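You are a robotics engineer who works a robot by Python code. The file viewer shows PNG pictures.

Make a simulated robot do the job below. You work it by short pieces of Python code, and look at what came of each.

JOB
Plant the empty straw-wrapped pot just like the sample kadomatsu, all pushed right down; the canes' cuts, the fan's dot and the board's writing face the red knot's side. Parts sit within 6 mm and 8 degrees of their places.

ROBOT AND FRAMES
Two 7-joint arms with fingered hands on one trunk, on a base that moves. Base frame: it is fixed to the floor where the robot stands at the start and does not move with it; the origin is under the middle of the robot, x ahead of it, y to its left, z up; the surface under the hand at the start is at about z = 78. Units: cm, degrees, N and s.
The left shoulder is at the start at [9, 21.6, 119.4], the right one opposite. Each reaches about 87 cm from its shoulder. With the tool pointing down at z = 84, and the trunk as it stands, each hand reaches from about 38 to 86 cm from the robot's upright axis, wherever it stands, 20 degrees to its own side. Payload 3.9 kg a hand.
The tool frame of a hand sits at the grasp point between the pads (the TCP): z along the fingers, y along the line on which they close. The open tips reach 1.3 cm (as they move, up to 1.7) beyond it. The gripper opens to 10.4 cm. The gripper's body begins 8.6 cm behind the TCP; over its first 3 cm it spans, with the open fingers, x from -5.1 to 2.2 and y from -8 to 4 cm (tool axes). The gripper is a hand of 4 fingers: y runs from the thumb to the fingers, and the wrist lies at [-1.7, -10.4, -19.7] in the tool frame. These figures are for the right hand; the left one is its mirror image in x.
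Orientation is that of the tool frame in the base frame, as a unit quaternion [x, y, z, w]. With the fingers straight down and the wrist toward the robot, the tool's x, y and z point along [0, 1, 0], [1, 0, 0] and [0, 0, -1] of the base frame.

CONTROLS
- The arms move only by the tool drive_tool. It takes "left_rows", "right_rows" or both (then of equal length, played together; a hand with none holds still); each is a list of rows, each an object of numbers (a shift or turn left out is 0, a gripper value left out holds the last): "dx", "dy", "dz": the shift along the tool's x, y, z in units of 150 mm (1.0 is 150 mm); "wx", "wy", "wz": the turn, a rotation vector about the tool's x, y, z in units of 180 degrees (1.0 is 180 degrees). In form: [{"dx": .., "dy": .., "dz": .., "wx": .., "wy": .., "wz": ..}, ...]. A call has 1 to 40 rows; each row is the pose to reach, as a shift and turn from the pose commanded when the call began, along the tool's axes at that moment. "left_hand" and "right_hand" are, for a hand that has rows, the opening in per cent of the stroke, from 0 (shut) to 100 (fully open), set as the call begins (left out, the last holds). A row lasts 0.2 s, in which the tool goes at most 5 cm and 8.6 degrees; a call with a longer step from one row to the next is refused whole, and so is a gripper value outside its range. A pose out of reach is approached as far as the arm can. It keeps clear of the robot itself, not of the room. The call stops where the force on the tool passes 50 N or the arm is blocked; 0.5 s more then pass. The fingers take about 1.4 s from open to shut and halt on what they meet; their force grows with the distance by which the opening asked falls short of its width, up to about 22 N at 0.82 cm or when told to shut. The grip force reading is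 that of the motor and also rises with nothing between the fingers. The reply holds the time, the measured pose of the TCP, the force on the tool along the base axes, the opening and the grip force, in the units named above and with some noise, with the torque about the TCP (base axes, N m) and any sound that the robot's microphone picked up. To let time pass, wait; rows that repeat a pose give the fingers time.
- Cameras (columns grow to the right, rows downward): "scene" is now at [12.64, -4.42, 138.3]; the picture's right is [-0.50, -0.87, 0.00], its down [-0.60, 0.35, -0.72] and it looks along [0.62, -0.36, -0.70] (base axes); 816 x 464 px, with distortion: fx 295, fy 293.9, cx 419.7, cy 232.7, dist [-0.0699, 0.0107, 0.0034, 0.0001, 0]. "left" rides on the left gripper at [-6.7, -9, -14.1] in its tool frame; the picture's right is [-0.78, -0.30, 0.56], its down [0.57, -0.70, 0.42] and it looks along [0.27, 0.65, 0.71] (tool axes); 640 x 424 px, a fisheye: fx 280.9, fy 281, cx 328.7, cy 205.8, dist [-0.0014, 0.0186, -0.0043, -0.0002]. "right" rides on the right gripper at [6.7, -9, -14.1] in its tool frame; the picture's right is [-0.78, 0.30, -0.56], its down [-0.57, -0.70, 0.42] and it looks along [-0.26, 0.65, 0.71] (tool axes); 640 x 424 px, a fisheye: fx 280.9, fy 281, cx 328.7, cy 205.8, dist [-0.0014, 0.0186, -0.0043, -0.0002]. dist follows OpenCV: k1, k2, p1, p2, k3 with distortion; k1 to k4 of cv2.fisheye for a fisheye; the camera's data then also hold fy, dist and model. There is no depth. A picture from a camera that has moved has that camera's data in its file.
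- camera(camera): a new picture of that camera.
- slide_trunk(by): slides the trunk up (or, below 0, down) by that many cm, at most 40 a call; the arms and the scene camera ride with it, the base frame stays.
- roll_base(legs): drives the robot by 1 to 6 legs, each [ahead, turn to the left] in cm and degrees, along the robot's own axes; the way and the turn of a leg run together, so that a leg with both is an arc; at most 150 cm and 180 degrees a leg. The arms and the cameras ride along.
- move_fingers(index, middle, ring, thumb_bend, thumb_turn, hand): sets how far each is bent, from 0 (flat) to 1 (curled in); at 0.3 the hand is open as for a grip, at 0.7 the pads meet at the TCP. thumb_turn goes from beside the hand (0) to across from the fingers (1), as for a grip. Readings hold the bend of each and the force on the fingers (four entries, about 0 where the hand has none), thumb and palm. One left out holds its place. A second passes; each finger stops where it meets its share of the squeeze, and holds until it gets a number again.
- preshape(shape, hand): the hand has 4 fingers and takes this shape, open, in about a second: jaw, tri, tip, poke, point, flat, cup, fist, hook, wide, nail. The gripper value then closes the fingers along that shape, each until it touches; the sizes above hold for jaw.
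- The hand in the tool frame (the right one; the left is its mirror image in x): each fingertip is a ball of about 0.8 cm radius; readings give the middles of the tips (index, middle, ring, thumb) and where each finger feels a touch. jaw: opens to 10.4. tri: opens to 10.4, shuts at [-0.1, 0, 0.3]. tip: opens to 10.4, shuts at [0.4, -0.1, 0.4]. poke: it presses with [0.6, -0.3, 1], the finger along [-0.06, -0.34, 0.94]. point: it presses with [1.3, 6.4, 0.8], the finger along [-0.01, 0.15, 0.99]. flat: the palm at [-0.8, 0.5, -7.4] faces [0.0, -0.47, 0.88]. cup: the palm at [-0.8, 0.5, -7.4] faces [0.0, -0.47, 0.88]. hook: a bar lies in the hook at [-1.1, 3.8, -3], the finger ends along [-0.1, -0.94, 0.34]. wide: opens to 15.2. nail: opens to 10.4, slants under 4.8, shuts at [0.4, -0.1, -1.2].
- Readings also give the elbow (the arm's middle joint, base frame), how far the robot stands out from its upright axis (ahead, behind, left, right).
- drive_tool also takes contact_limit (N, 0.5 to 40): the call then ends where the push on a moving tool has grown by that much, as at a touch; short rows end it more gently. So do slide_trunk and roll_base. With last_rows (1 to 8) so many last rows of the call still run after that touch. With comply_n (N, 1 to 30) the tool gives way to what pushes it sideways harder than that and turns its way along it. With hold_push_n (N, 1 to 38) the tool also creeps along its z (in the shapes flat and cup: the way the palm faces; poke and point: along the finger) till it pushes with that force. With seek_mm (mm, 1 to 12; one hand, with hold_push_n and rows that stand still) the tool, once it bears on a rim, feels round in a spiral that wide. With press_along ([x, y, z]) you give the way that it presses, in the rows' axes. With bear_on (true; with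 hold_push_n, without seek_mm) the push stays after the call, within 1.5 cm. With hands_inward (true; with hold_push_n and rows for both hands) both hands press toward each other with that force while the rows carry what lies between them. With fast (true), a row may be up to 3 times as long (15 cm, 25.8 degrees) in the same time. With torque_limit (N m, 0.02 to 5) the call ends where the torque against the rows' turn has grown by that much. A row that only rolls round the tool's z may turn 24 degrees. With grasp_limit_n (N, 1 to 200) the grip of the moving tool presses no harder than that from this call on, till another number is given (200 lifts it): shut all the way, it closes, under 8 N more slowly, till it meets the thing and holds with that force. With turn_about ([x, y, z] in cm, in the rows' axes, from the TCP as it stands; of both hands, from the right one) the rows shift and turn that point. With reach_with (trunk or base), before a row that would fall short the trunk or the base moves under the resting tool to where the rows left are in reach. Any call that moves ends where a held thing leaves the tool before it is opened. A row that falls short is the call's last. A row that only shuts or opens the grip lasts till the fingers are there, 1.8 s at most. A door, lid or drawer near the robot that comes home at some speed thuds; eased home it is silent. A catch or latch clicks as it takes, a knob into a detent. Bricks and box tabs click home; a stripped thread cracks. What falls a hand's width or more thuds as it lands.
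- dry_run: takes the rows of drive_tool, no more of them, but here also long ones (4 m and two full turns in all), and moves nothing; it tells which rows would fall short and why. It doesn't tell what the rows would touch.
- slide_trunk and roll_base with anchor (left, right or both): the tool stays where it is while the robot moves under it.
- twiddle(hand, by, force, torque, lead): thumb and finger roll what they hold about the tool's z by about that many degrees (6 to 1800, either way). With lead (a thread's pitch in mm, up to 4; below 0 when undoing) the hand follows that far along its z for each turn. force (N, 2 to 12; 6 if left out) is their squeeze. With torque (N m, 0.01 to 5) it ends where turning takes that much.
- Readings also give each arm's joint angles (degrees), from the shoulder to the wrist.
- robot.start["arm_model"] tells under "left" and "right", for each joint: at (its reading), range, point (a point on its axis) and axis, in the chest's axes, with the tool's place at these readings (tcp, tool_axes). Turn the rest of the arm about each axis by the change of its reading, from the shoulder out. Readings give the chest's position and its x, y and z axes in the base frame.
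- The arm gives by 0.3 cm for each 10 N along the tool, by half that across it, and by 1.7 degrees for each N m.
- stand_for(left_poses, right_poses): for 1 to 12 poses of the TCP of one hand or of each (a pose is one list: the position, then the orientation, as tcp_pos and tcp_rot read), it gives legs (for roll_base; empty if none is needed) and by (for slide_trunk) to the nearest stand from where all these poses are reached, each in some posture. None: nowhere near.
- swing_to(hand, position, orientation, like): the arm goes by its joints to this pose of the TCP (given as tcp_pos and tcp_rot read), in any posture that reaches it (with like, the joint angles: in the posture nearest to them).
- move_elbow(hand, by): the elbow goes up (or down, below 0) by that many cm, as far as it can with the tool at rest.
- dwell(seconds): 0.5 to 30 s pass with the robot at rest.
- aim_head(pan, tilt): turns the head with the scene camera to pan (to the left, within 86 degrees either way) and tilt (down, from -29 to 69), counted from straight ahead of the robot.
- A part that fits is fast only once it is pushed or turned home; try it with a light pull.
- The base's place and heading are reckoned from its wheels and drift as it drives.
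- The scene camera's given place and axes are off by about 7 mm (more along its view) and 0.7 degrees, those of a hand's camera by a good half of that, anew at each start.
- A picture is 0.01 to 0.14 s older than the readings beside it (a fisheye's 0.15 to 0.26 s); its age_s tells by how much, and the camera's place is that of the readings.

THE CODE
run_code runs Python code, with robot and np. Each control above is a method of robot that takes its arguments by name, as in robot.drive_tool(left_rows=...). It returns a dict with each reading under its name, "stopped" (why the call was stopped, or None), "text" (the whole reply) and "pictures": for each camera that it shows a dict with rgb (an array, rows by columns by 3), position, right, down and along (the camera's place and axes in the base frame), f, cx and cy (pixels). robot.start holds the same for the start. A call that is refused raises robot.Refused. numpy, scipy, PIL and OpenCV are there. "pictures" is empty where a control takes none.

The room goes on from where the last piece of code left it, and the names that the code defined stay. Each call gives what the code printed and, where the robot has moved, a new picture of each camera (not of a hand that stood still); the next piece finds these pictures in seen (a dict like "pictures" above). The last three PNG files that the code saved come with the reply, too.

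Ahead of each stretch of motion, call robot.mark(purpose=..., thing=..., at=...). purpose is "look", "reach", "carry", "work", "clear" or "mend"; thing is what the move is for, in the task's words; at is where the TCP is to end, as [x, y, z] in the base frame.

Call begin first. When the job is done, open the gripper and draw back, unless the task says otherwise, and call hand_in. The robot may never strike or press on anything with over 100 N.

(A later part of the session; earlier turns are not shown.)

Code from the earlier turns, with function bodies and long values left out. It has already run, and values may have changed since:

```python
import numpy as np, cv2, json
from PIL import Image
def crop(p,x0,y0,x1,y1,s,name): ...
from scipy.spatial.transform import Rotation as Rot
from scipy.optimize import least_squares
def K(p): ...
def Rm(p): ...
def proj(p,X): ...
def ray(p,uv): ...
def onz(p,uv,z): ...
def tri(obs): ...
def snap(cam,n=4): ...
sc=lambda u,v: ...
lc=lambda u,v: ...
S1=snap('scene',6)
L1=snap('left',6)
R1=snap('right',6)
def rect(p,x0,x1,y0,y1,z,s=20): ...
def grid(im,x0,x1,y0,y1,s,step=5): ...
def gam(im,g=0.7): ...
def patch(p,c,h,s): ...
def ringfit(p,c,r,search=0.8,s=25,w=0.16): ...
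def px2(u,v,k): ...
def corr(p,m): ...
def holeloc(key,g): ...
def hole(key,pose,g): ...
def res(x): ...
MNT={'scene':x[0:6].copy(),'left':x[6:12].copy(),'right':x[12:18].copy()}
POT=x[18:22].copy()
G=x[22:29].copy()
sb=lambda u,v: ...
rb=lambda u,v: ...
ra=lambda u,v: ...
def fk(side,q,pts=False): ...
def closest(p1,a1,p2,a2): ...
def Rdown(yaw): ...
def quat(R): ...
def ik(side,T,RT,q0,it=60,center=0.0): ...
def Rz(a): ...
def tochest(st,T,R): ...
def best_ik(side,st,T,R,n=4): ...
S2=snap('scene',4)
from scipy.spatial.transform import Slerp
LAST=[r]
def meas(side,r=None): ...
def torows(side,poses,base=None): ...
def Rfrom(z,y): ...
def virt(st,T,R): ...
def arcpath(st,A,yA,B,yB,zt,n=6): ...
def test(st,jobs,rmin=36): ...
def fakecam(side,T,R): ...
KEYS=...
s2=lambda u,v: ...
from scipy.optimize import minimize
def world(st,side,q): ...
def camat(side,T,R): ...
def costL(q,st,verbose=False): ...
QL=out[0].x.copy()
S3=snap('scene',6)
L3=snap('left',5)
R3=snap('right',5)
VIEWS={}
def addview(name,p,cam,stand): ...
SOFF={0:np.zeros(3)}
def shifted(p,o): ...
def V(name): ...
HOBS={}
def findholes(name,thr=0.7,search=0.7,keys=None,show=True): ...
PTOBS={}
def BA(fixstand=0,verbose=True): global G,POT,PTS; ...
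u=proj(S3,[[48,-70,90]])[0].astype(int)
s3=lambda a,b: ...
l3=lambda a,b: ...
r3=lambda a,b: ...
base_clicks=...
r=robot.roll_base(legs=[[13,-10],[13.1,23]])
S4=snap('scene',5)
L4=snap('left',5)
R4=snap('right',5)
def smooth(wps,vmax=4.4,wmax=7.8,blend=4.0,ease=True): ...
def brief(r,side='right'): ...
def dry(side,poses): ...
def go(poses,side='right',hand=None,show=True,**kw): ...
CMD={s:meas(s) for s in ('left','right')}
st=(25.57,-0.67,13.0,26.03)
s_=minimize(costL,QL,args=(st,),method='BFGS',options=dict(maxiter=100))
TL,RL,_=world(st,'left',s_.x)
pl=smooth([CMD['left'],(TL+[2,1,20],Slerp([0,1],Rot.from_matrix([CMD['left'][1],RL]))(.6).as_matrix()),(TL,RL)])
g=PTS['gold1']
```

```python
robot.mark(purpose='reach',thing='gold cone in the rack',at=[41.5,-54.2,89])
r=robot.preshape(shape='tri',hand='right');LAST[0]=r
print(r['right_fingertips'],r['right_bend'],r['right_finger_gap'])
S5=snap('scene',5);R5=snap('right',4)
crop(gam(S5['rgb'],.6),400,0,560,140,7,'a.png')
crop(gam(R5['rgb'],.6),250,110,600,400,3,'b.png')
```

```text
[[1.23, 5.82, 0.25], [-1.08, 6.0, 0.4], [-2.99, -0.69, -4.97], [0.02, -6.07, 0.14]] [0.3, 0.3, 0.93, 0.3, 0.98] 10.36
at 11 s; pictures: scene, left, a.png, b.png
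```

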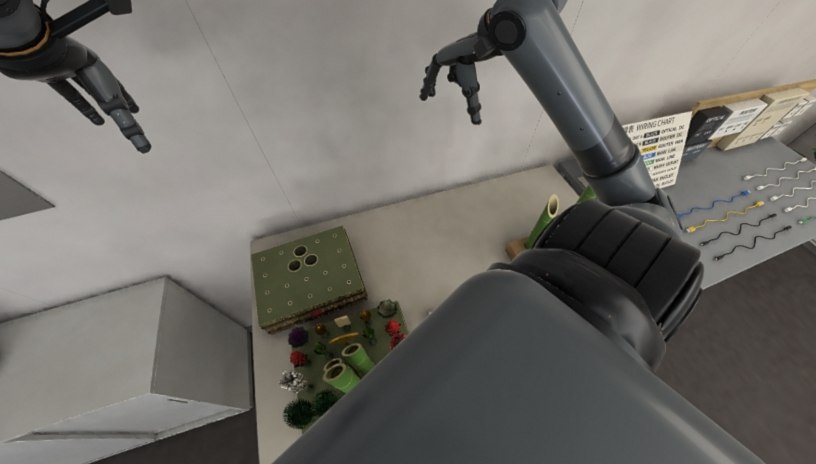

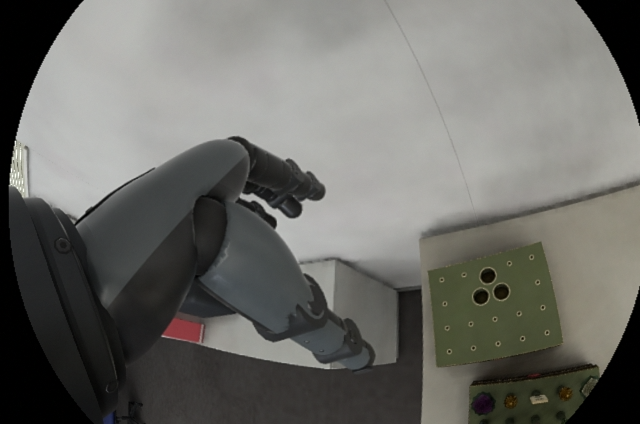

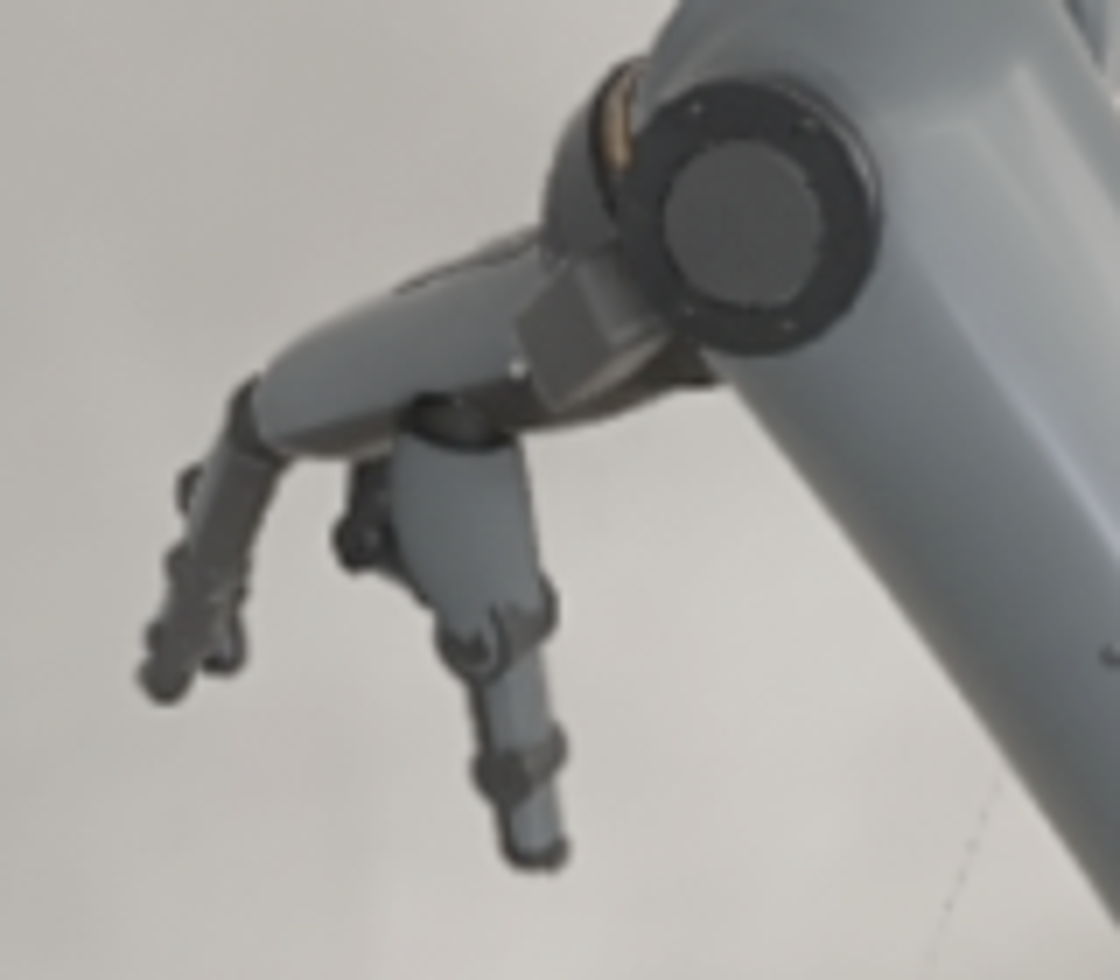

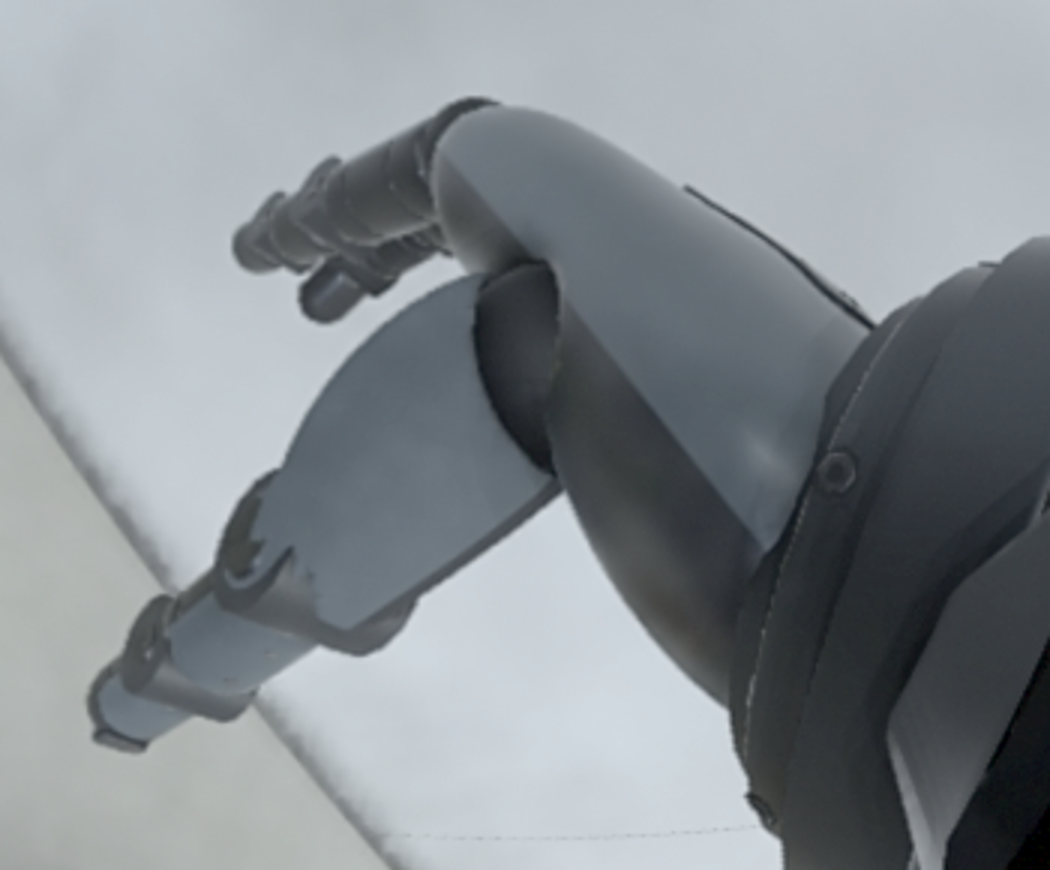

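```python
Tt,Rt=meas('right');S5c=corr(S5,MNT['scene']);R5c=corr(R5,MNT['right'])
def ontoolx(p,uv,x):
    o=Rt.T@(p['position']-Tt);d=Rt.T@ray(p,uv)[0];return o+d*(x-o[0])/d[0]
s5=lambda a,b:(400+a/7-.5,b/7-.5);r5=lambda a,b:(250+a/3-.5,110+b/3-.5)
for n,a,xx,b in [('idx tip',(166,680),1.23,(258,247)),('idx dip',(172,635),1.25,(285,228)),('idx pip',(200,568),1.3,(335,200)),('idx mcp',(262,415),1.4,(470,150)),('mid tip',(222,652),-1.08,(322,298)),('mid pip',(205,492),-1.1,None),('th tip',(536,845),0,(125,712)),('th ip',(520,762),0,(190,655)),('th mp',(497,628),0,(315,565)),('th base',(455,425),0,(520,370)),('ring low',(360,545),-3.1,None)]:
    o=ontoolx(S5c,s5(*a),xx)
    print(n,o,(Rt.T@(tri([(S5c,s5(*a)),(R5c,r5(*b))])[0]-Tt),ontoolx(R5c,r5(*b),xx)) if b else '')
print(proj(R5c,Tt+np.array(r['right_fingertips'])@Rt.T),[r5(258,247),r5(322,298),r5(125,712)])
g=PTS['gold1']
pr=smooth([CMD['right'],([62,-52,117],Rdown(-35)),([g[0]+2,g[1],101],Rdown(-90))])
n=max(len(pl),len(pr));pl2=pl+[pl[-1]]*(n-len(pl));pr2=pr+[pr[-1]]*(n-len(pr))
robot.mark(purpose='reach',thing='gold cone in the rack (left hand goes beside the pot to watch)',at=[float(v) for v in pr[-1][0]])
r=robot.drive_tool(left_rows=torows('left',pl2),right_rows=torows('right',pr2),right_hand=40,left_hand=15);LAST[0]=r
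CMD['left']=pl[-1];CMD['right']=pr[-1]
print(brief(r));print(brief(r,'left'));print(r['right_fingertips'],r['right_joint angles'],r['right_elbow'],r['left_joint angles'],r['chest position'])
```

```text
idx tip [1.23 6.16 0.44] (array([1.18, 6.17, 0.5 ]), array([1.23, 5.98, 0.38]))
idx dip [ 1.25  5.95 -0.98] (array([ 1.23,  5.91, -0.92]), array([ 1.25,  5.76, -0.95]))
idx pip [ 1.3   4.93 -3.28] (array([ 1.31,  4.93, -3.3 ]), array([ 1.3 ,  4.97, -3.28]))
idx mcp [ 1.4   2.95 -7.9 ] (array([ 1.11,  3.2 , -7.67]), array([ 1.4 ,  2.52, -7.98]))
mid tip [-1.08  6.24  0.53] (array([-1.19,  6.29,  0.64]), array([-1.08,  6.  ,  0.44]))
mid pip [-1.1   7.14 -3.74] 
th tip [ 0.   -5.96  0.31] (array([ 0.03, -6.11,  0.22]), array([ 0.  , -6.21,  0.15]))
th ip [ 0.   -5.06 -1.64] (array([ 0.1 , -5.15, -1.72]), array([ 0.  , -5.1 , -1.54]))
th mp [ 0.   -3.76 -4.65] (array([ 0.18, -3.93, -4.78]), array([ 0.  , -3.82, -4.52]))
th base [ 0.   -1.75 -8.81] (array([ 0.87, -2.51, -9.21]), array([ 0.  , -1.59, -8.29]))
ring low [-3.1   3.25 -3.02] 
[[335.85 192.43]
 [357.13 208.65]
 [412.34 270.92]
 [291.85 344.54]] [(335.5, 191.83333333333331), (356.8333333333333, 208.83333333333331), (291.1666666666667, 346.83333333333337)]
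t=14.3 stop=None pos=[43.27, -54.24, 101.03] F=[-0.2, -1.0, 0.1] M=[0.02, -0.02, 0.01] gap=4.09 ff=[0.1, 0.0, 0.0, 0.1, 0.1, 0.0]
t=14.3 stop=None pos=[77.16, 28.74, 96.33] F=[0.0, -0.1, 0.6] M=[-0.02, 0.01, 0.0] gap=1.57 ff=[0.0, 0.1, 0.0, 0.0, 0.0, 0.1]
[[0.85, 2.85, 0.36], [-1.17, 2.83, 0.46], [-2.98, -0.67, -5.37], [0.0, -2.98, 0.28]] [-57.6, -0.6, 26.3, 127.9, -7.9, -67.5, 76.3] [13.62, -23.88, 125.29] [44.7, 44.5, -62.6, 51.5, -81.0, 55.4, -160.6] [25.27, -0.82, 143.18]
at 14 s; pictures: scene, right, left
```

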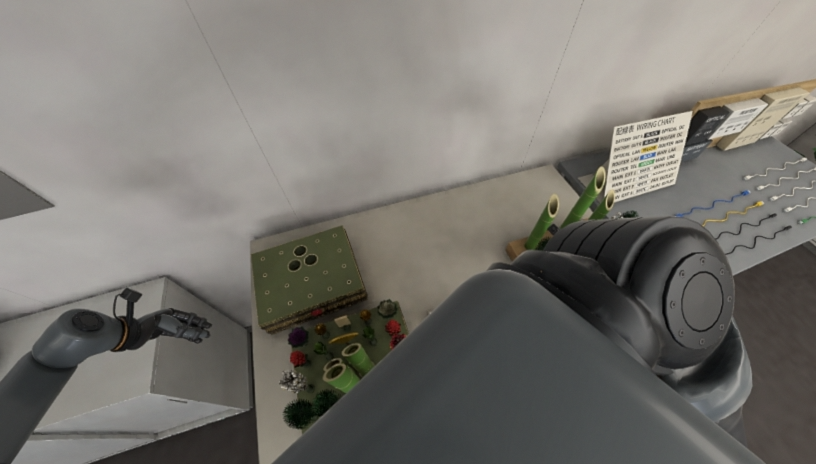

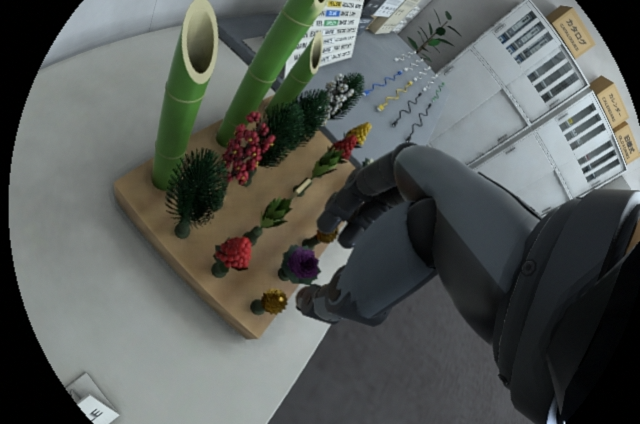

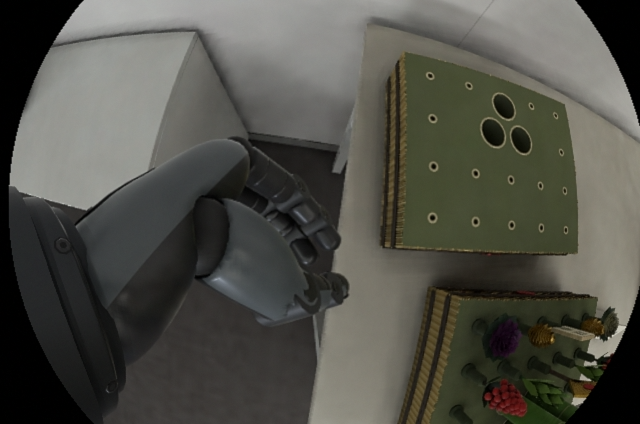

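```python
L6=snap('left',6);R6=snap('right',6)
addview('L6',L6,'left',1);addview('R6',R6,'right',1);findholes('L6')
print(L6['position'],R6['position'])
def cropg(p,x0,y0,x1,y1,s,name,g=.65,marks=None,step=20):
    im=gam(p['rgb'] if isinstance(p,dict) else p,g)
    M=np.array([[s,0,-x0*s],[0,s,-y0*s]],float)
    out=cv2.warpAffine(im,M,(int((x1-x0)*s),int((y1-y0)*s)),flags=cv2.INTER_CUBIC)
    for m in (marks if marks is not None else []):
        cv2.circle(out,(int(round((m[0]-x0)*s)),int(round((m[1]-y0)*s))),2,(0,255,255),-1)
    if name: Image.fromarray(out).save(name)
    return out
cropg(R6,150,180,350,340,6,'a.png',marks=proj(V('R6'),list(PTS.values())))
cropg(R6,130,0,390,210,4.5,'b.png',marks=proj(V('R6'),list(PTS.values())))
```

```text
L6 19 offset [-0.17 -0.13] sd [0.02 0.01] q 0.83
[ 78.79  29.93 114.57] [ 49.88 -45.18 115.04]
at 14 s; pictures: a.png, b.png
```

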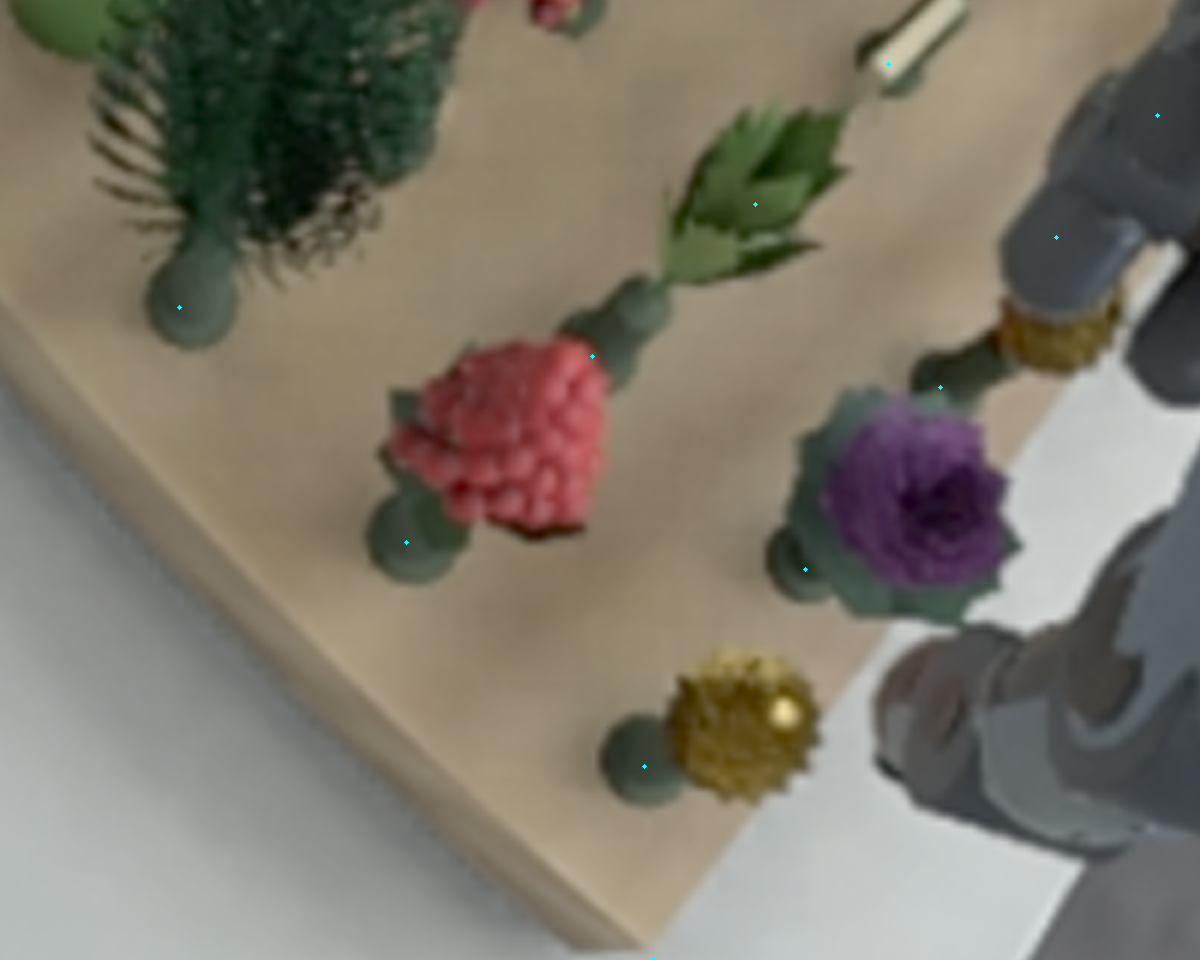

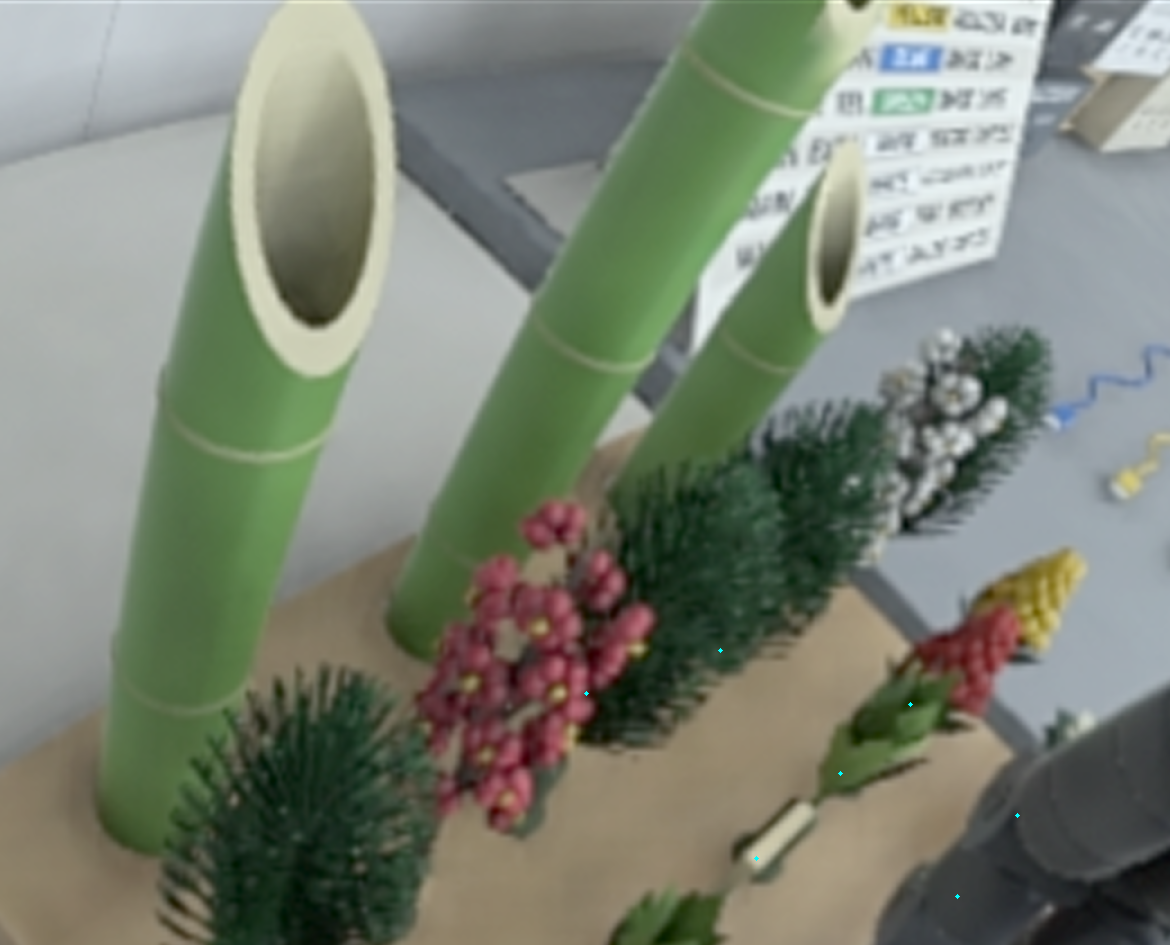

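```python
r6=lambda a,b:np.array([150+a/6,180+b/6])
for k,uv in dict(gold1=(645,759),purple=(808,561),berry1=(414,537),pine1=(191,302),gold2=(951,384),rackFL=(652,950)).items(): PTOBS[k].append(('R6',r6(*uv),0.35))
PTOBS.pop('pine3',None)
s=BA(fixstand=1)
for k,v in PTS.items(): print(k,v)
def onaxis(p,uv,xy):
    r=ray(p,uv)[0];o=p['position'];t=(np.array(xy[:2])-o[:2])@r[:2]/(r[:2]@r[:2]);X=o+t*r
    return round(float(X[2]),2),round(float(np.cross(r[:2]/np.linalg.norm(r[:2]),X[:2]-xy[:2])),2),round(float(t),1)
p=V('R6')
print('gold centre',onaxis(p,r6(743,723),PTS['gold1']),'tip',onaxis(p,r6(785,712),PTS['gold1']))
print('purple',onaxis(p,r6(940,510),PTS['purple']),'leaves',onaxis(p,r6(900,505),PTS['purple']))
print('berry top',onaxis(p,r6(585,355),PTS['berry1']),'wide',onaxis(p,r6(480,455),PTS['berry1']))
print('sasa top',onaxis(p,r6(810,130),PTS['sasa1']),'sleeve top',onaxis(p,r6(642,300),PTS['sasa1']))
# side-on views of parts: resample onto vertical planes
def elev(p,xy,z0,z1,w=3.2,s=28,g=.65):
    d=np.array(xy[:2])-p['position'][:2];d/=np.linalg.norm(d);e=np.array([d[1],-d[0]])
    a=np.arange(-w,w,1/s);z=np.arange(z1,z0,-1/s);Z,A=np.meshgrid(z,a,indexing='ij')
    uv=proj(p,np.c_[xy[0]+A.ravel()*e[0],xy[1]+A.ravel()*e[1],Z.ravel()]).astype(np.float32)
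    im=cv2.remap(gam(p['rgb'],g),uv[:,0].reshape(Z.shape),uv[:,1].reshape(Z.shape),cv2.INTER_CUBIC)
    for k in range(int(np.ceil(z0)),int(z1)+1):
        v=int((z1-k)*s);cv2.line(im,(0,v),(6,v),(255,255,0),1)
        if k%2==0: cv2.putText(im,str(k),(8,v+4),0,.35,(255,255,0),1)
    for k in range(-int(w),int(w)+1): cv2.line(im,(int((k+w)*s),0),(int((k+w)*s),10 if k else 25),(255,255,0),1)
    return im
p=V('S1');p2=V('R1')
Image.fromarray(np.vstack([np.hstack([elev(p,PTS[k],81,101,s=24) for k in ('gold1','purple','berry1','sasa2','board','fan','pine1','plumW')]),np.hstack([elev(p2,PTS[k],81,101,s=24) for k in ('gold2','purple','berry2','sasa2','board','fan','yellow','plumW')])])).save('a.png')
```

```text
mounts [[ 0.17  0.22 -1.31 -0.14  0.26 -0.73]
 [ 0.21 -0.07  0.6   0.24  0.52 -0.03]
 [ 0.39 -0.   -1.03  0.43 -0.43 -0.31]] sd [[0.13 0.16 0.13 0.09 0.09 0.1 ]
 [0.12 0.13 0.12 0.08 0.07 0.1 ]
 [0.12 0.1  0.12 0.09 0.1  0.09]]
pot [78.54  5.37 86.8  -8.62] [0.11 0.09 0.12 0.11] G [ 5.6   5.59 11.37 17.36 15.76 11.36  2.45] stands {0: array([-0.07, -0.12, -0.1 ]), 1: array([0., 0., 0.])} rms 0.49
gold1 [ 41.42 -54.28  83.27]
purple [ 40.08 -60.09  83.31]
gold2 [ 38.79 -65.97  83.45]
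silver [ 37.61 -72.    83.22]
fan [ 36.3  -77.75  83.36]
white [ 35.16 -83.75  83.37]
berry1 [ 47.71 -55.66  83.35]
sasa1 [ 46.42 -61.45  83.51]
board [ 45.04 -66.92  83.87]
sasa2 [ 43.87 -72.99  83.67]
berry2 [ 42.67 -79.04  83.52]
yellow [ 41.42 -85.05  83.38]
pine1 [ 54.09 -57.12  83.16]
plumW [ 49.04 -80.34  83.58]
rackFL [ 39.55 -50.84  83.07]
gold centre (88.37, 0.0, 30.5) tip (90.1, -0.08, 28.9)
purple (88.88, -0.36, 32.7) leaves (87.71, 0.1, 33.7)
berry top (94.37, -0.01, 24.4) wide (88.95, 0.12, 29.3)
sasa top (94.23, 0.05, 27.7) sleeve top (86.46, 0.08, 34.2)
at 14 s; pictures: a.png
```

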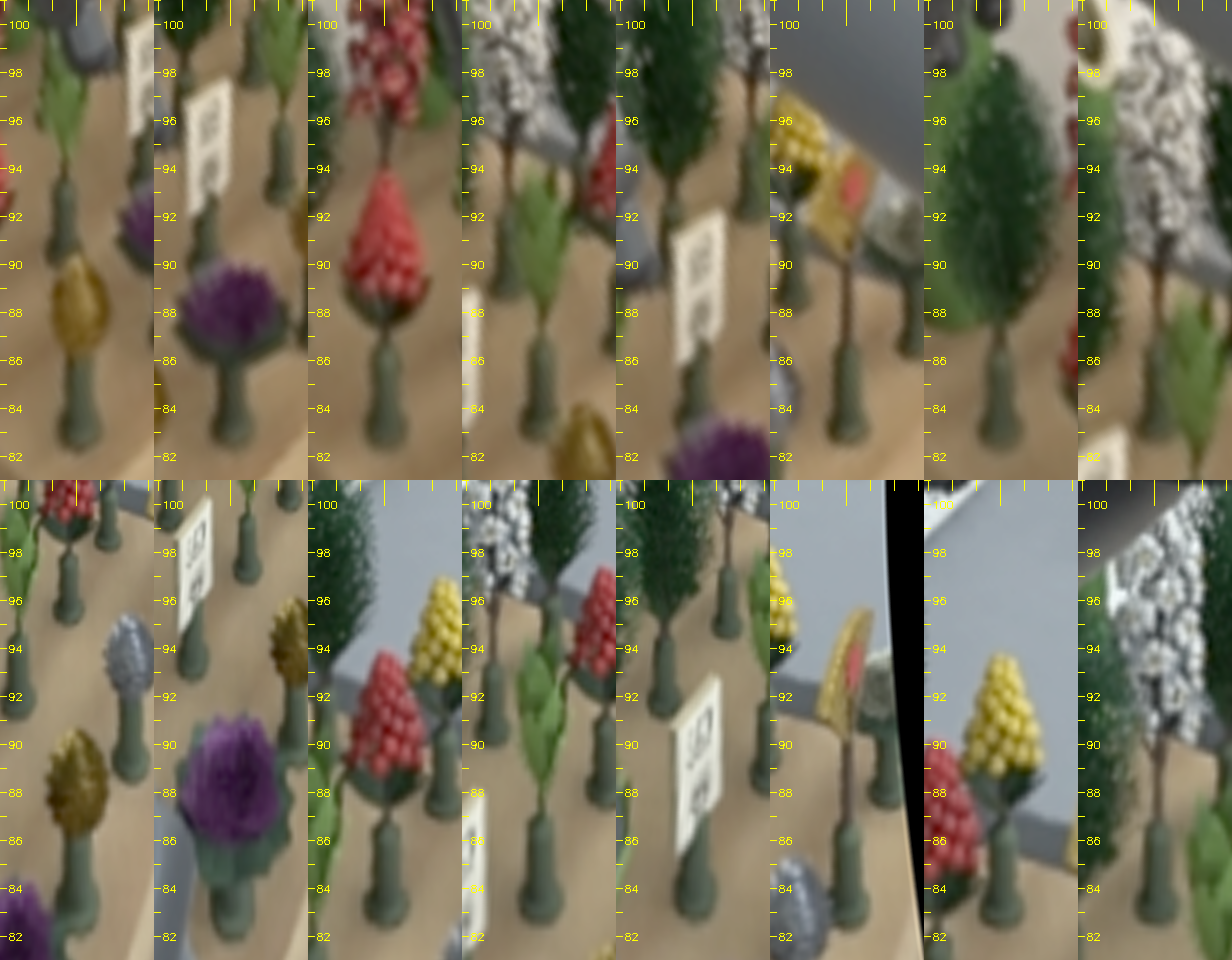

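```python
from scipy.spatial import cKDTree
ZR=83.25
PROF={'cone':[(0,.9),(.5,.9),(1,.6),(3.2,.6),(3.6,.85),(4.3,1.15),(5.1,1.25),(6,1.1),(6.7,.7),(7.05,.1)],
'cab':[(0,.9),(1,.6),(3.1,.6),(3.5,1.6),(4.3,2.3),(4.9,2.3),(5.2,1.8),(5.9,1.4),(6.2,.1)],
'berry':[(0,.9),(1,.6),(3.3,.6),(4.3,.4),(5.3,1.9),(6.3,1.8),(8,1.35),(10,.75),(10.8,.2)],
'sasa':[(0,.9),(1,.6),(3.3,.6),(4.3,.3),(6.5,1.25),(9.5,1.2),(10.8,.7),(11,.1)],
'pine':[(0,.9),(1,.6),(3.3,.6),(4,.5),(6,2),(8,2.3),(11,2.2),(13.5,1.6),(15.3,.7),(15.4,.1)],
'plum':[(0,.9),(1,.6),(3.3,.6),(6,.3),(7,1.5),(10,2),(15.3,2.1),(16,1.6),(16.1,.1)],
'stem':[(0,.9),(1,.6),(3.3,.6),(3.4,.25),(7.5,.25)]}
def cloud(kind,xy,z0,yaw=-10,h=None):
    P=[]
    def rev(pr):
        pr=np.array(pr,float);s=np.r_[0,np.cumsum(np.hypot(*np.diff(pr,axis=0).T))]
        for u in np.arange(0,s[-1]+.01,.3):
            z=np.interp(u,s,pr[:,0]);rr=np.interp(u,s,pr[:,1]);a=np.linspace(0,2*np.pi,max(4,int(rr*18)),endpoint=False)
            P.append(np.c_[rr*np.cos(a),rr*np.sin(a),np.full(len(a),z)])
    if kind in PROF: rev(PROF[kind])
    elif kind=='cane':
        a=np.linspace(0,2*np.pi,30,endpoint=False)
        for f in np.linspace(0,1,80): P.append(np.c_[1.75*np.cos(a),1.75*np.sin(a),f*(h-2.2+2.2*np.cos(a))])
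    elif kind=='board':
        rev(PROF['stem'][:3]);Y,Z=np.meshgrid(np.arange(-1.5,1.51,.3),np.arange(3,9.1,.3))
        for xx in (-.25,.25): P.append(np.c_[np.full(Y.size,xx),Y.ravel(),Z.ravel()])
    elif kind=='fan':
        rev(PROF['stem']);A,Rr_=np.meshgrid(np.radians(np.arange(-60,61,4)),np.arange(0.3,4.4,.3))
        for xx in (-.25,.25): P.append(np.c_[np.full(A.size,xx),(Rr_*np.sin(A)).ravel(),(7.5+Rr_*np.cos(A)).ravel()])
    return np.vstack(P)@Rz(yaw).T+[xy[0],xy[1],z0]
kinds=dict(gold1='cone',gold2='cone',silver='cone',purple='cab',white='cab',fan='fan',board='board',berry1='berry',berry2='berry',yellow='berry',sasa1='sasa',sasa2='sasa',pine1='pine',pine2='pine',pine3='pine',pine4='pine',plumR='plum',plumW='plum')
# fit the rack's grid
gi=dict(gold1=(0,0),purple=(0,1),gold2=(0,2),silver=(0,3),fan=(0,4),white=(0,5),berry1=(1,0),sasa1=(1,1),board=(1,2),sasa2=(1,3),berry2=(1,4),yellow=(1,5),pine1=(2,0),plumR=(2,1),pine2=(2,2),pine3=(2,3),plumW=(2,4),pine4=(2,5))
def rackxy(k,x):
    i,j=gi[k];return x[:2]+(Rz(x[2])@np.array([i*x[3],-j*x[4],0]))[:2]
def fitrack():
    global RK,ZR
    def f(x): return np.concatenate([(proj(V(v),np.r_[rackxy(k,x),x[5]])[0]-uv)/s for k in gi if k in PTOBS for v,uv,s in PTOBS[k]])
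    s=least_squares(f,[41.4,-54.3,-12,6.5,6,83.3],loss='soft_l1');RK=s.x;print('rack',RK,np.sqrt(np.mean(s.fun**2)).round(2))
fitrack()
OBJ={k:dict(kind=kinds[k],xy=rackxy(k,RK),z=ZR,yaw=RK[2]) for k in gi}
r6b=lambda a,b:np.array([130+a/4.5,b/4.5])
print('cane feet',onz(V('R6'),[r6b(160,790),r6b(432,618)],ZR),onz(V('S1'),[sb(210,618)],ZR))
OBJ['caneM']=dict(kind='cane',xy=np.array([61.2,-62]),z=ZR,yaw=-12,h=22.3);OBJ['caneT']=dict(kind='cane',xy=np.array([58.2,-73.3]),z=ZR,yaw=-12,h=29.5);OBJ['caneS']=dict(kind='cane',xy=np.array([55.3,-84]),z=ZR,yaw=-12,h=16.5)
# the sample, turned half round
SP=np.array([65.3,0.3,POT[2],170.0])
print('sample check',hole((3,2),SP,G),hole((0,2),SP,G),hole('cB',SP,G))
TARGET={(0,2):'cab',(0,1):'cone',(0,0):'board',(0,-1):'cone',(0,-2):'cab',(1,2):'berry',(1,1):'sasa',(1,0):'fan',(1,-1):'sasa',(1,-2):'berry',(2,2):'plum',(2,-2):'plum',(3,2):'pine',(3,1):'pine',(3,-1):'pine',(3,-2):'pine','cB':'cane','cL':'cane','cR':'cane'}
for k,kd in TARGET.items(): OBJ['s'+str(k)]=dict(kind=kd,xy=hole(k,SP,G)[:2],z=POT[2],yaw=170,h={'cB':30,'cL':23.5,'cR':17.5}.get(k))
def handsph(gap):
    y=gap/2+0.8;f=(y-0.8)/5;S=[]
    def chain(ps,rs):
        for (a,b,ra_,rb_) in zip(ps[:-1],ps[1:],rs[:-1],rs[1:]):
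            n=int(np.linalg.norm(np.subtract(a,b))/0.5)+1
            for t in np.linspace(0,1,n+1): S.append(np.r_[np.array(a)*(1-t)+np.array(b)*t,ra_*(1-t)+rb_*t])
    chain([(.7+.5*f,y,.35),(.8+.45*f,y+.85-.9*f,-.85),(1.05+.25*f,3.7+1.3*f,-3.1),(1.35,2.9,-7.9)],[.8,.85,.95,1.15])
    chain([(-1.15,y,.45),(-1.15,y+1.1-.7*f,-.7),(-1.1,4.5+2.1*f,-3.1),(-1.1,3,-7.9)],[.8,.85,.95,1.15])
    chain([(-3,-.7,-5.3),(-3.1,.5,-4),(-3.3,2.9,-3.3),(-3.6,2.9,-8)],[.8,.85,1,1.2])
    chain([(0,-y,.25),(0,-y-.6+1.5*f,-1.7),(0,-2.6-1.2*f,-4.7),(0,-1.8,-8.7)],[.85,1.05,1.5,2])
    for xx in (-3.2,-1.2,.6): chain([(xx,2.2,-8.8),(xx,-4,-13)],[1.8,2.4])
    chain([(-1.7,-5.5,-13.5),(-1.7,-10.4,-19.7)],[4,4.5]);chain([(1.5,-7,-15),(7,-9.7,-15)],[1,1]);S.append([7,-9.7,-15,2])
    return np.array(S)
_cl={}
def tree(names):
    P=[];I=[]
    for n in names:
        o=OBJ[n];key=(n,tuple(np.round(o['xy'],2)),o['z'])
        if key not in _cl: _cl[key]=cloud(o['kind'],o['xy'],o['z'],o['yaw'],o.get('h'))
        P.append(_cl[key]);I+=[n]*len(P[-1])
    return cKDTree(np.vstack(P)),I
def clear(poses,gap,skip=(),held=None):
    t,I=tree([n for n in OBJ if n not in skip]);S=handsph(gap)
    if held is not None: S=np.r_[S,held]
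    best=(99,)
    for i,(T,R) in enumerate(poses):
        d,j=t.query(S[:,:3]@R.T+T);d=d-S[:,3];k=d.argmin()
        if d[k]<best[0]: best=(round(float(d[k]),2),I[j[k]],i,S[k,:3].round(1).tolist())
    return best
def scanyaw(name,h,gap,yaws=range(-130,1,10),xy=None,z0=None,skip=()):
    o=OBJ[name];xy=o['xy'] if xy is None else xy;z0=o['z'] if z0 is None else z0
    for yaw in yaws: print(yaw,clear([(np.r_[xy,z0+h+dz],Rdown(yaw)) for dz in (0,1,2,3,4,6,8)],gap,skip=(name,)+tuple(skip)))
scanyaw('gold1',5.3,3.3)
```

```text
rack [ 41.37 -54.27 -12.12   6.51   6.01  83.38] 0.7
cane feet [[ 60.29 -61.77  83.25]
 [ 57.84 -73.2   83.25]] [[ 60.25 -61.6   83.25]]
sample check [46.26 -7.71 86.8 ] [ 63.36 -10.72  86.8 ] [49.78  3.04 86.8 ]
-130 (0.35, 'purple', 0, [0.9, 2.6, -0.0])
-120 (0.29, 'purple', 0, [0.9, 2.6, -0.0])
-110 (0.37, 'purple', 0, [0.9, 2.6, -0.0])
-100 (0.29, 'purple', 0, [-1.2, 3.0, -0.3])
-90 (0.09, 'purple', 0, [-1.2, 3.0, -0.3])
-80 (0.05, 'purple', 0, [-1.2, 3.0, -0.3])
-70 (0.14, 'purple', 0, [-1.2, 3.0, -0.3])
-60 (0.36, 'purple', 0, [-1.2, 2.7, 0.1])
-50 (0.7, 'purple', 0, [-1.2, 2.7, 0.1])
-40 (0.28, 'berry1', 0, [1.1, 4.1, -3.1])
-30 (0.02, 'berry1', 0, [1.1, 4.1, -3.1])
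-20 (0.12, 'berry1', 0, [1.1, 4.1, -3.1])
-10 (-0.62, 'berry1', 0, [-1.1, 5.2, -3.1])
0 (-0.89, 'berry1', 0, [-1.1, 5.2, -3.1])
at 14 s; pictures: none, as the robot has not moved
```

```python
r=robot.camera(camera='right');print(list(r.keys()))
def here(side='right'): return meas(side)
def mv(wps,side='right',hand=None,vmax=4.4,wmax=7.8,blend=4,check=True,show=True,ease=True,**kw):
    CMD[side]=here(side);poses=smooth([CMD[side]]+[(np.array(T,float),R) for T,R in wps],vmax,wmax,blend,ease)
    if check:
        d=dry(side,poses)
        if 'every row' not in d: raise RuntimeError(d)
    return go(poses,side,hand,show,**kw)
def gpos(xy,z,R,off=(-0.1,0)): return np.r_[xy,z]-R@np.array([off[0],off[1],0])
xy=PTS['gold1'][:2];Rg=Rdown(-52);Tg=gpos(xy,88.55,Rg)
robot.mark(purpose='reach',thing='gold cone in the rack',at=[float(v) for v in Tg])
r=mv([(Tg+[0,0,7],Rg),(Tg+[0,0,3.2],Rg)],hand=32,vmax=3)
print(Tg,r['right_fingertips'],r['right_tcp_rot'],quat(Rg))
R7=snap('right',4)
p=corr(R7,MNT['right'])
cropg(R7,230,170,400,340,6,'a.png',marks=proj(p,[np.r_[xy,ZR],np.r_[xy,88.37],np.r_[xy,90.2]]))
```

```text
['stopped', 'text', 'taken', 'pictures']
t=16.6 stop=None pos=[41.25, -54.29, 91.71] F=[-0.1, 1.2, -0.4] M=[0.02, -0.01, 0.0] gap=3.17 ff=[0.0, 0.0, 0.0, 0.1, 0.0, 0.1]
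[ 41.5  -54.22  88.55] [[0.92, 2.46, 0.39], [-1.06, 2.34, 0.41], [-2.98, -0.67, -5.37], [0.04, -2.56, 0.33]] [0.946, 0.325, -0.001, -0.002] [0.9455185755993168, 0.32556815445715664, 0.0, 0.0]
at 17 s; pictures: scene, right, a.png
```

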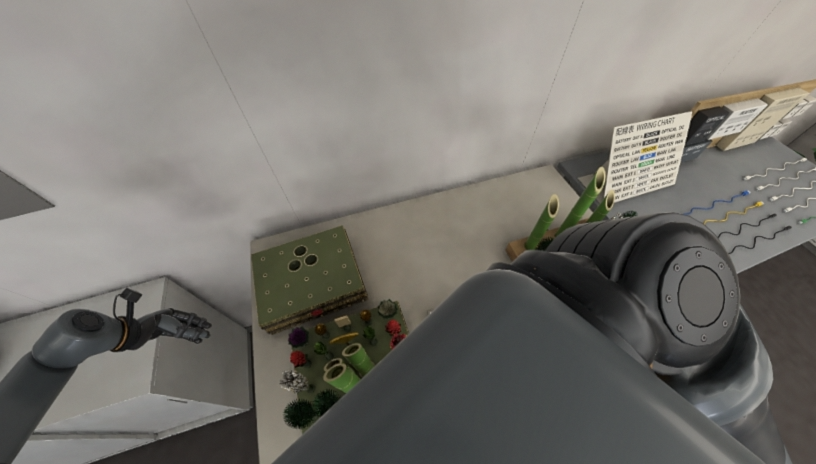

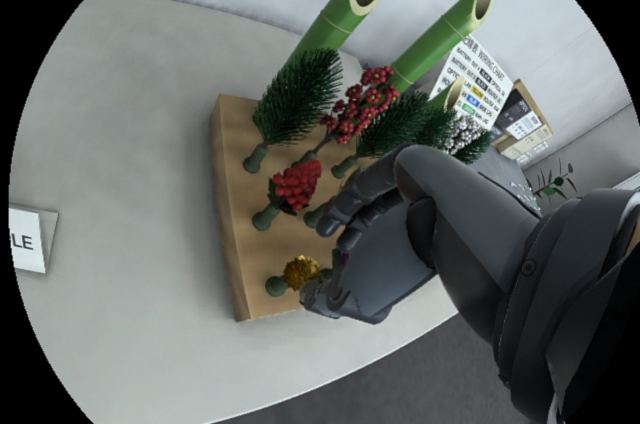

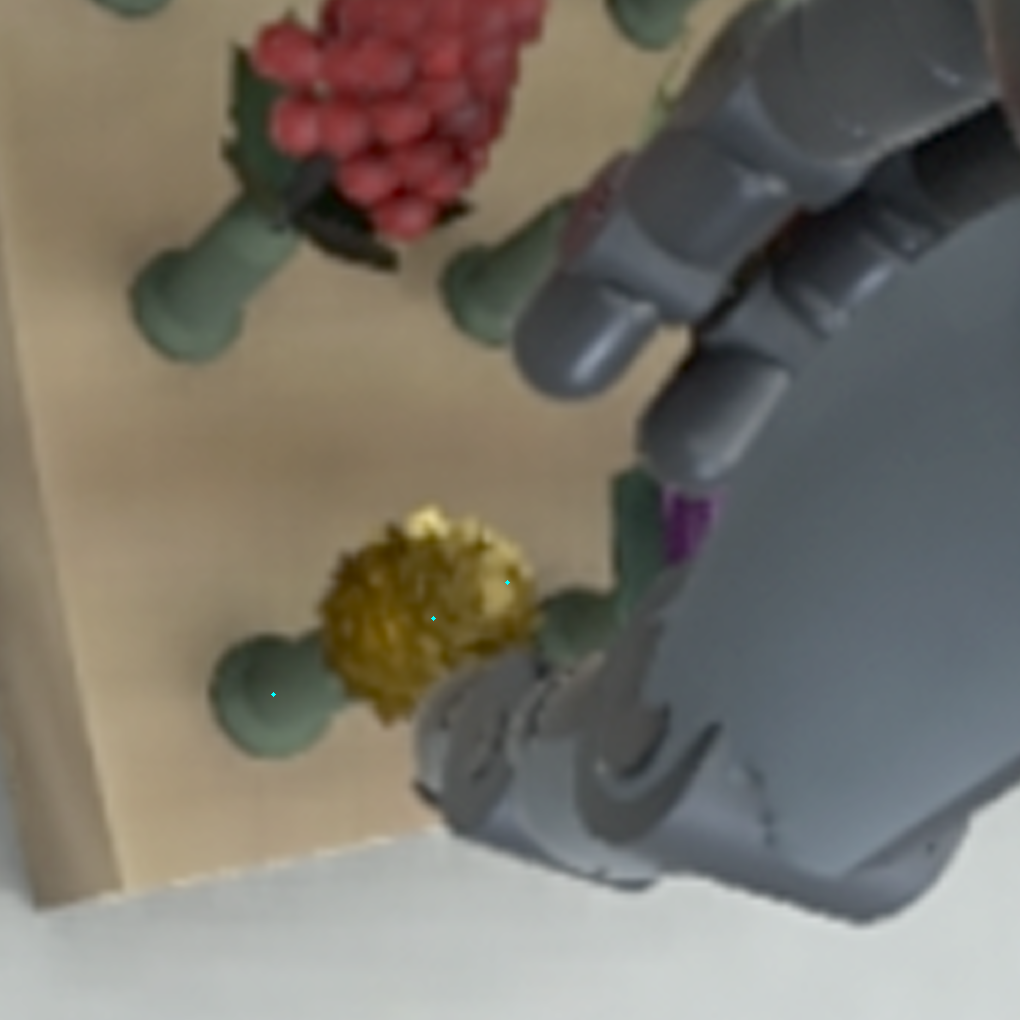

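```python
addview('R7',R7,'right',1)
r7=lambda a,b:np.array([230+a/6,170+b/6])
PTOBS['gold1'].append(('R7',r7(275,695),.3));PTOBS['berry1'].append(('R7',r7(188,304),.3));PTOBS['sasa1'].append(('R7',r7(495,293),.35))
r=mv([(Tg,Rg)],vmax=1.0,contact_limit=5)
def hold(n=2,side='right',**kw):
    r=robot.drive_tool(**{side+'_rows':[{} if False else dict(dx=0.0) for i in range(n)]},**kw);LAST[0]=r;return r
if not r['stopped']:
    r=hold(3,right_hand=0,grasp_limit_n=12);print(r['text'][r['text'].find('right_tcp_pos'):])
```

```text
t=18.6 stop=None pos=[41.73, -54.29, 88.57] F=[-0.4, 0.1, -0.5] M=[-0.01, 0.01, 0.03] gap=3.17 ff=[0.0, 0.0, 0.0, 0.0, 0.0, 0.0]
right_tcp_pos: [41.72, -54.28, 88.58]
right_tcp_rot: [0.945, 0.327, 0.001, 0.001]
right_wrist_force: [0.1, -0.4, 0.1]
right_mean force: [-0.09, 0.01, 0.25]
right_wrist_torque: [0.03, 0.04, 0.02]
right_finger_gap: 1.68
right_finger_force: 8.6
right_shape: tri
right_bend: [0.67, 0.63, 0.98, 0.62, 1.0]
right_finger forces: [3.3, 4.6, 0.0, 0.1, 7.4, 0.1]
right_fingertips: [[0.82, 1.18, 0.45], [-1.08, 1.71, 0.41], [-3.03, -0.72, -5.88], [0.01, -2.0, 0.24]]
right_touch: [[0.41, 0.81, 0.39], [-0.79, 1.13, 0.53], -, [-0.22, -1.3, 0.4]]
right_joint angles: [-58.6, 3.0, 22.2, 104.3, 4.4, -25.0, 42.1]
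right_elbow: [13.04, -25.76, 125.99]
right joints allow a turn about the tool's z of: [10.0, -20.0]
trunk travel left (down, up): [-88.5, 5.5]
robot x, y, heading: [24.94, -0.71, 13.0]
stands out: [65.3, 25.4, 44.6, 61.6]
chest position: [25.31, -0.84, 143.28]
chest axes: [[0.9744, 0.225, -0.0001], [-0.225, 0.9744, -0.0001], [0.0001, 0.0001, 1.0]]
head pan, tilt: [-44.9, 55.1]
at 20 s; pictures: scene, right
```

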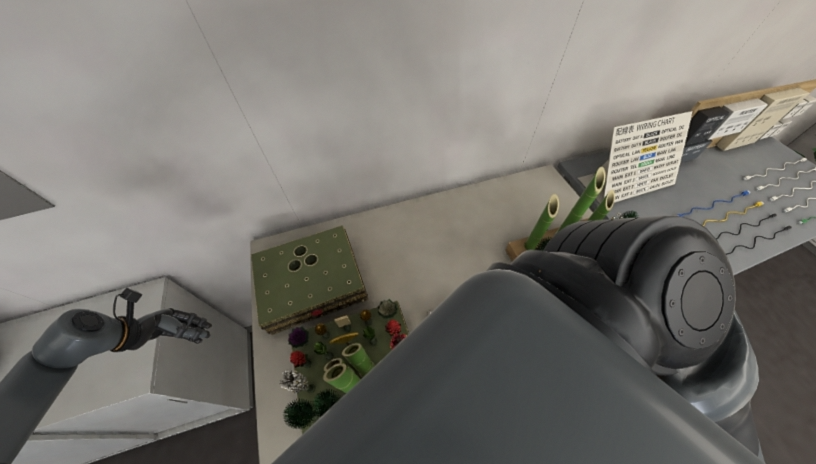

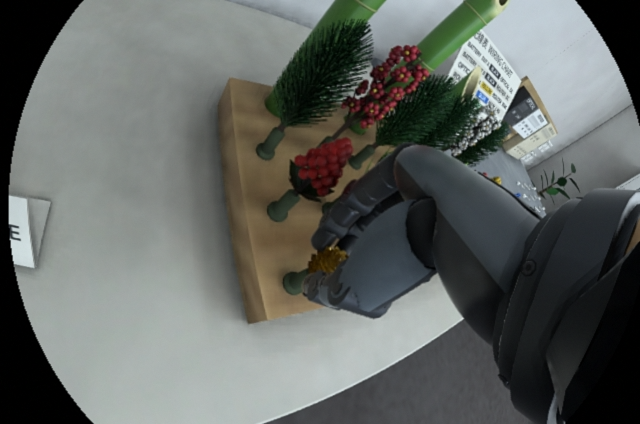

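```python
R8=snap('right',3);GR=LAST[0]
robot.mark(purpose='carry',thing='gold cone to the front row of the empty pot',at=[77.7,-0.2,92.2])
T,R=CMD['right']
r=go([(T+[0,0,z],R) for z in (0.3,0.7,1.2,1.8,2.5,3.3,4.2,5.1,6.0,6.5)],contact_limit=20)
print(r['right_fingertips'],r['right_touch'])
R9=snap('right',4)
a=cropg(R8,240,220,380,330,5,None);b=cropg(R9,240,220,380,330,5,None)
Image.fromarray(np.hstack([a,b])).save('a.png')
```

```text
t=23.3 stop=None pos=[41.85, -54.21, 95.19] F=[1.0, 0.3, 0.2] M=[0.03, 0.03, 0.0] gap=1.7 ff=[2.8, 5.4, 0.1, 0.0, 7.7, 0.0]
[[0.82, 1.18, 0.45], [-1.08, 1.71, 0.41], [-3.0, -0.42, -6.41], [0.01, -2.0, 0.24]] [[0.42, 0.84, 0.53], [-0.82, 1.24, 0.4], None, [-0.24, -1.46, 0.4]]
at 23 s; pictures: scene, right, a.png
```

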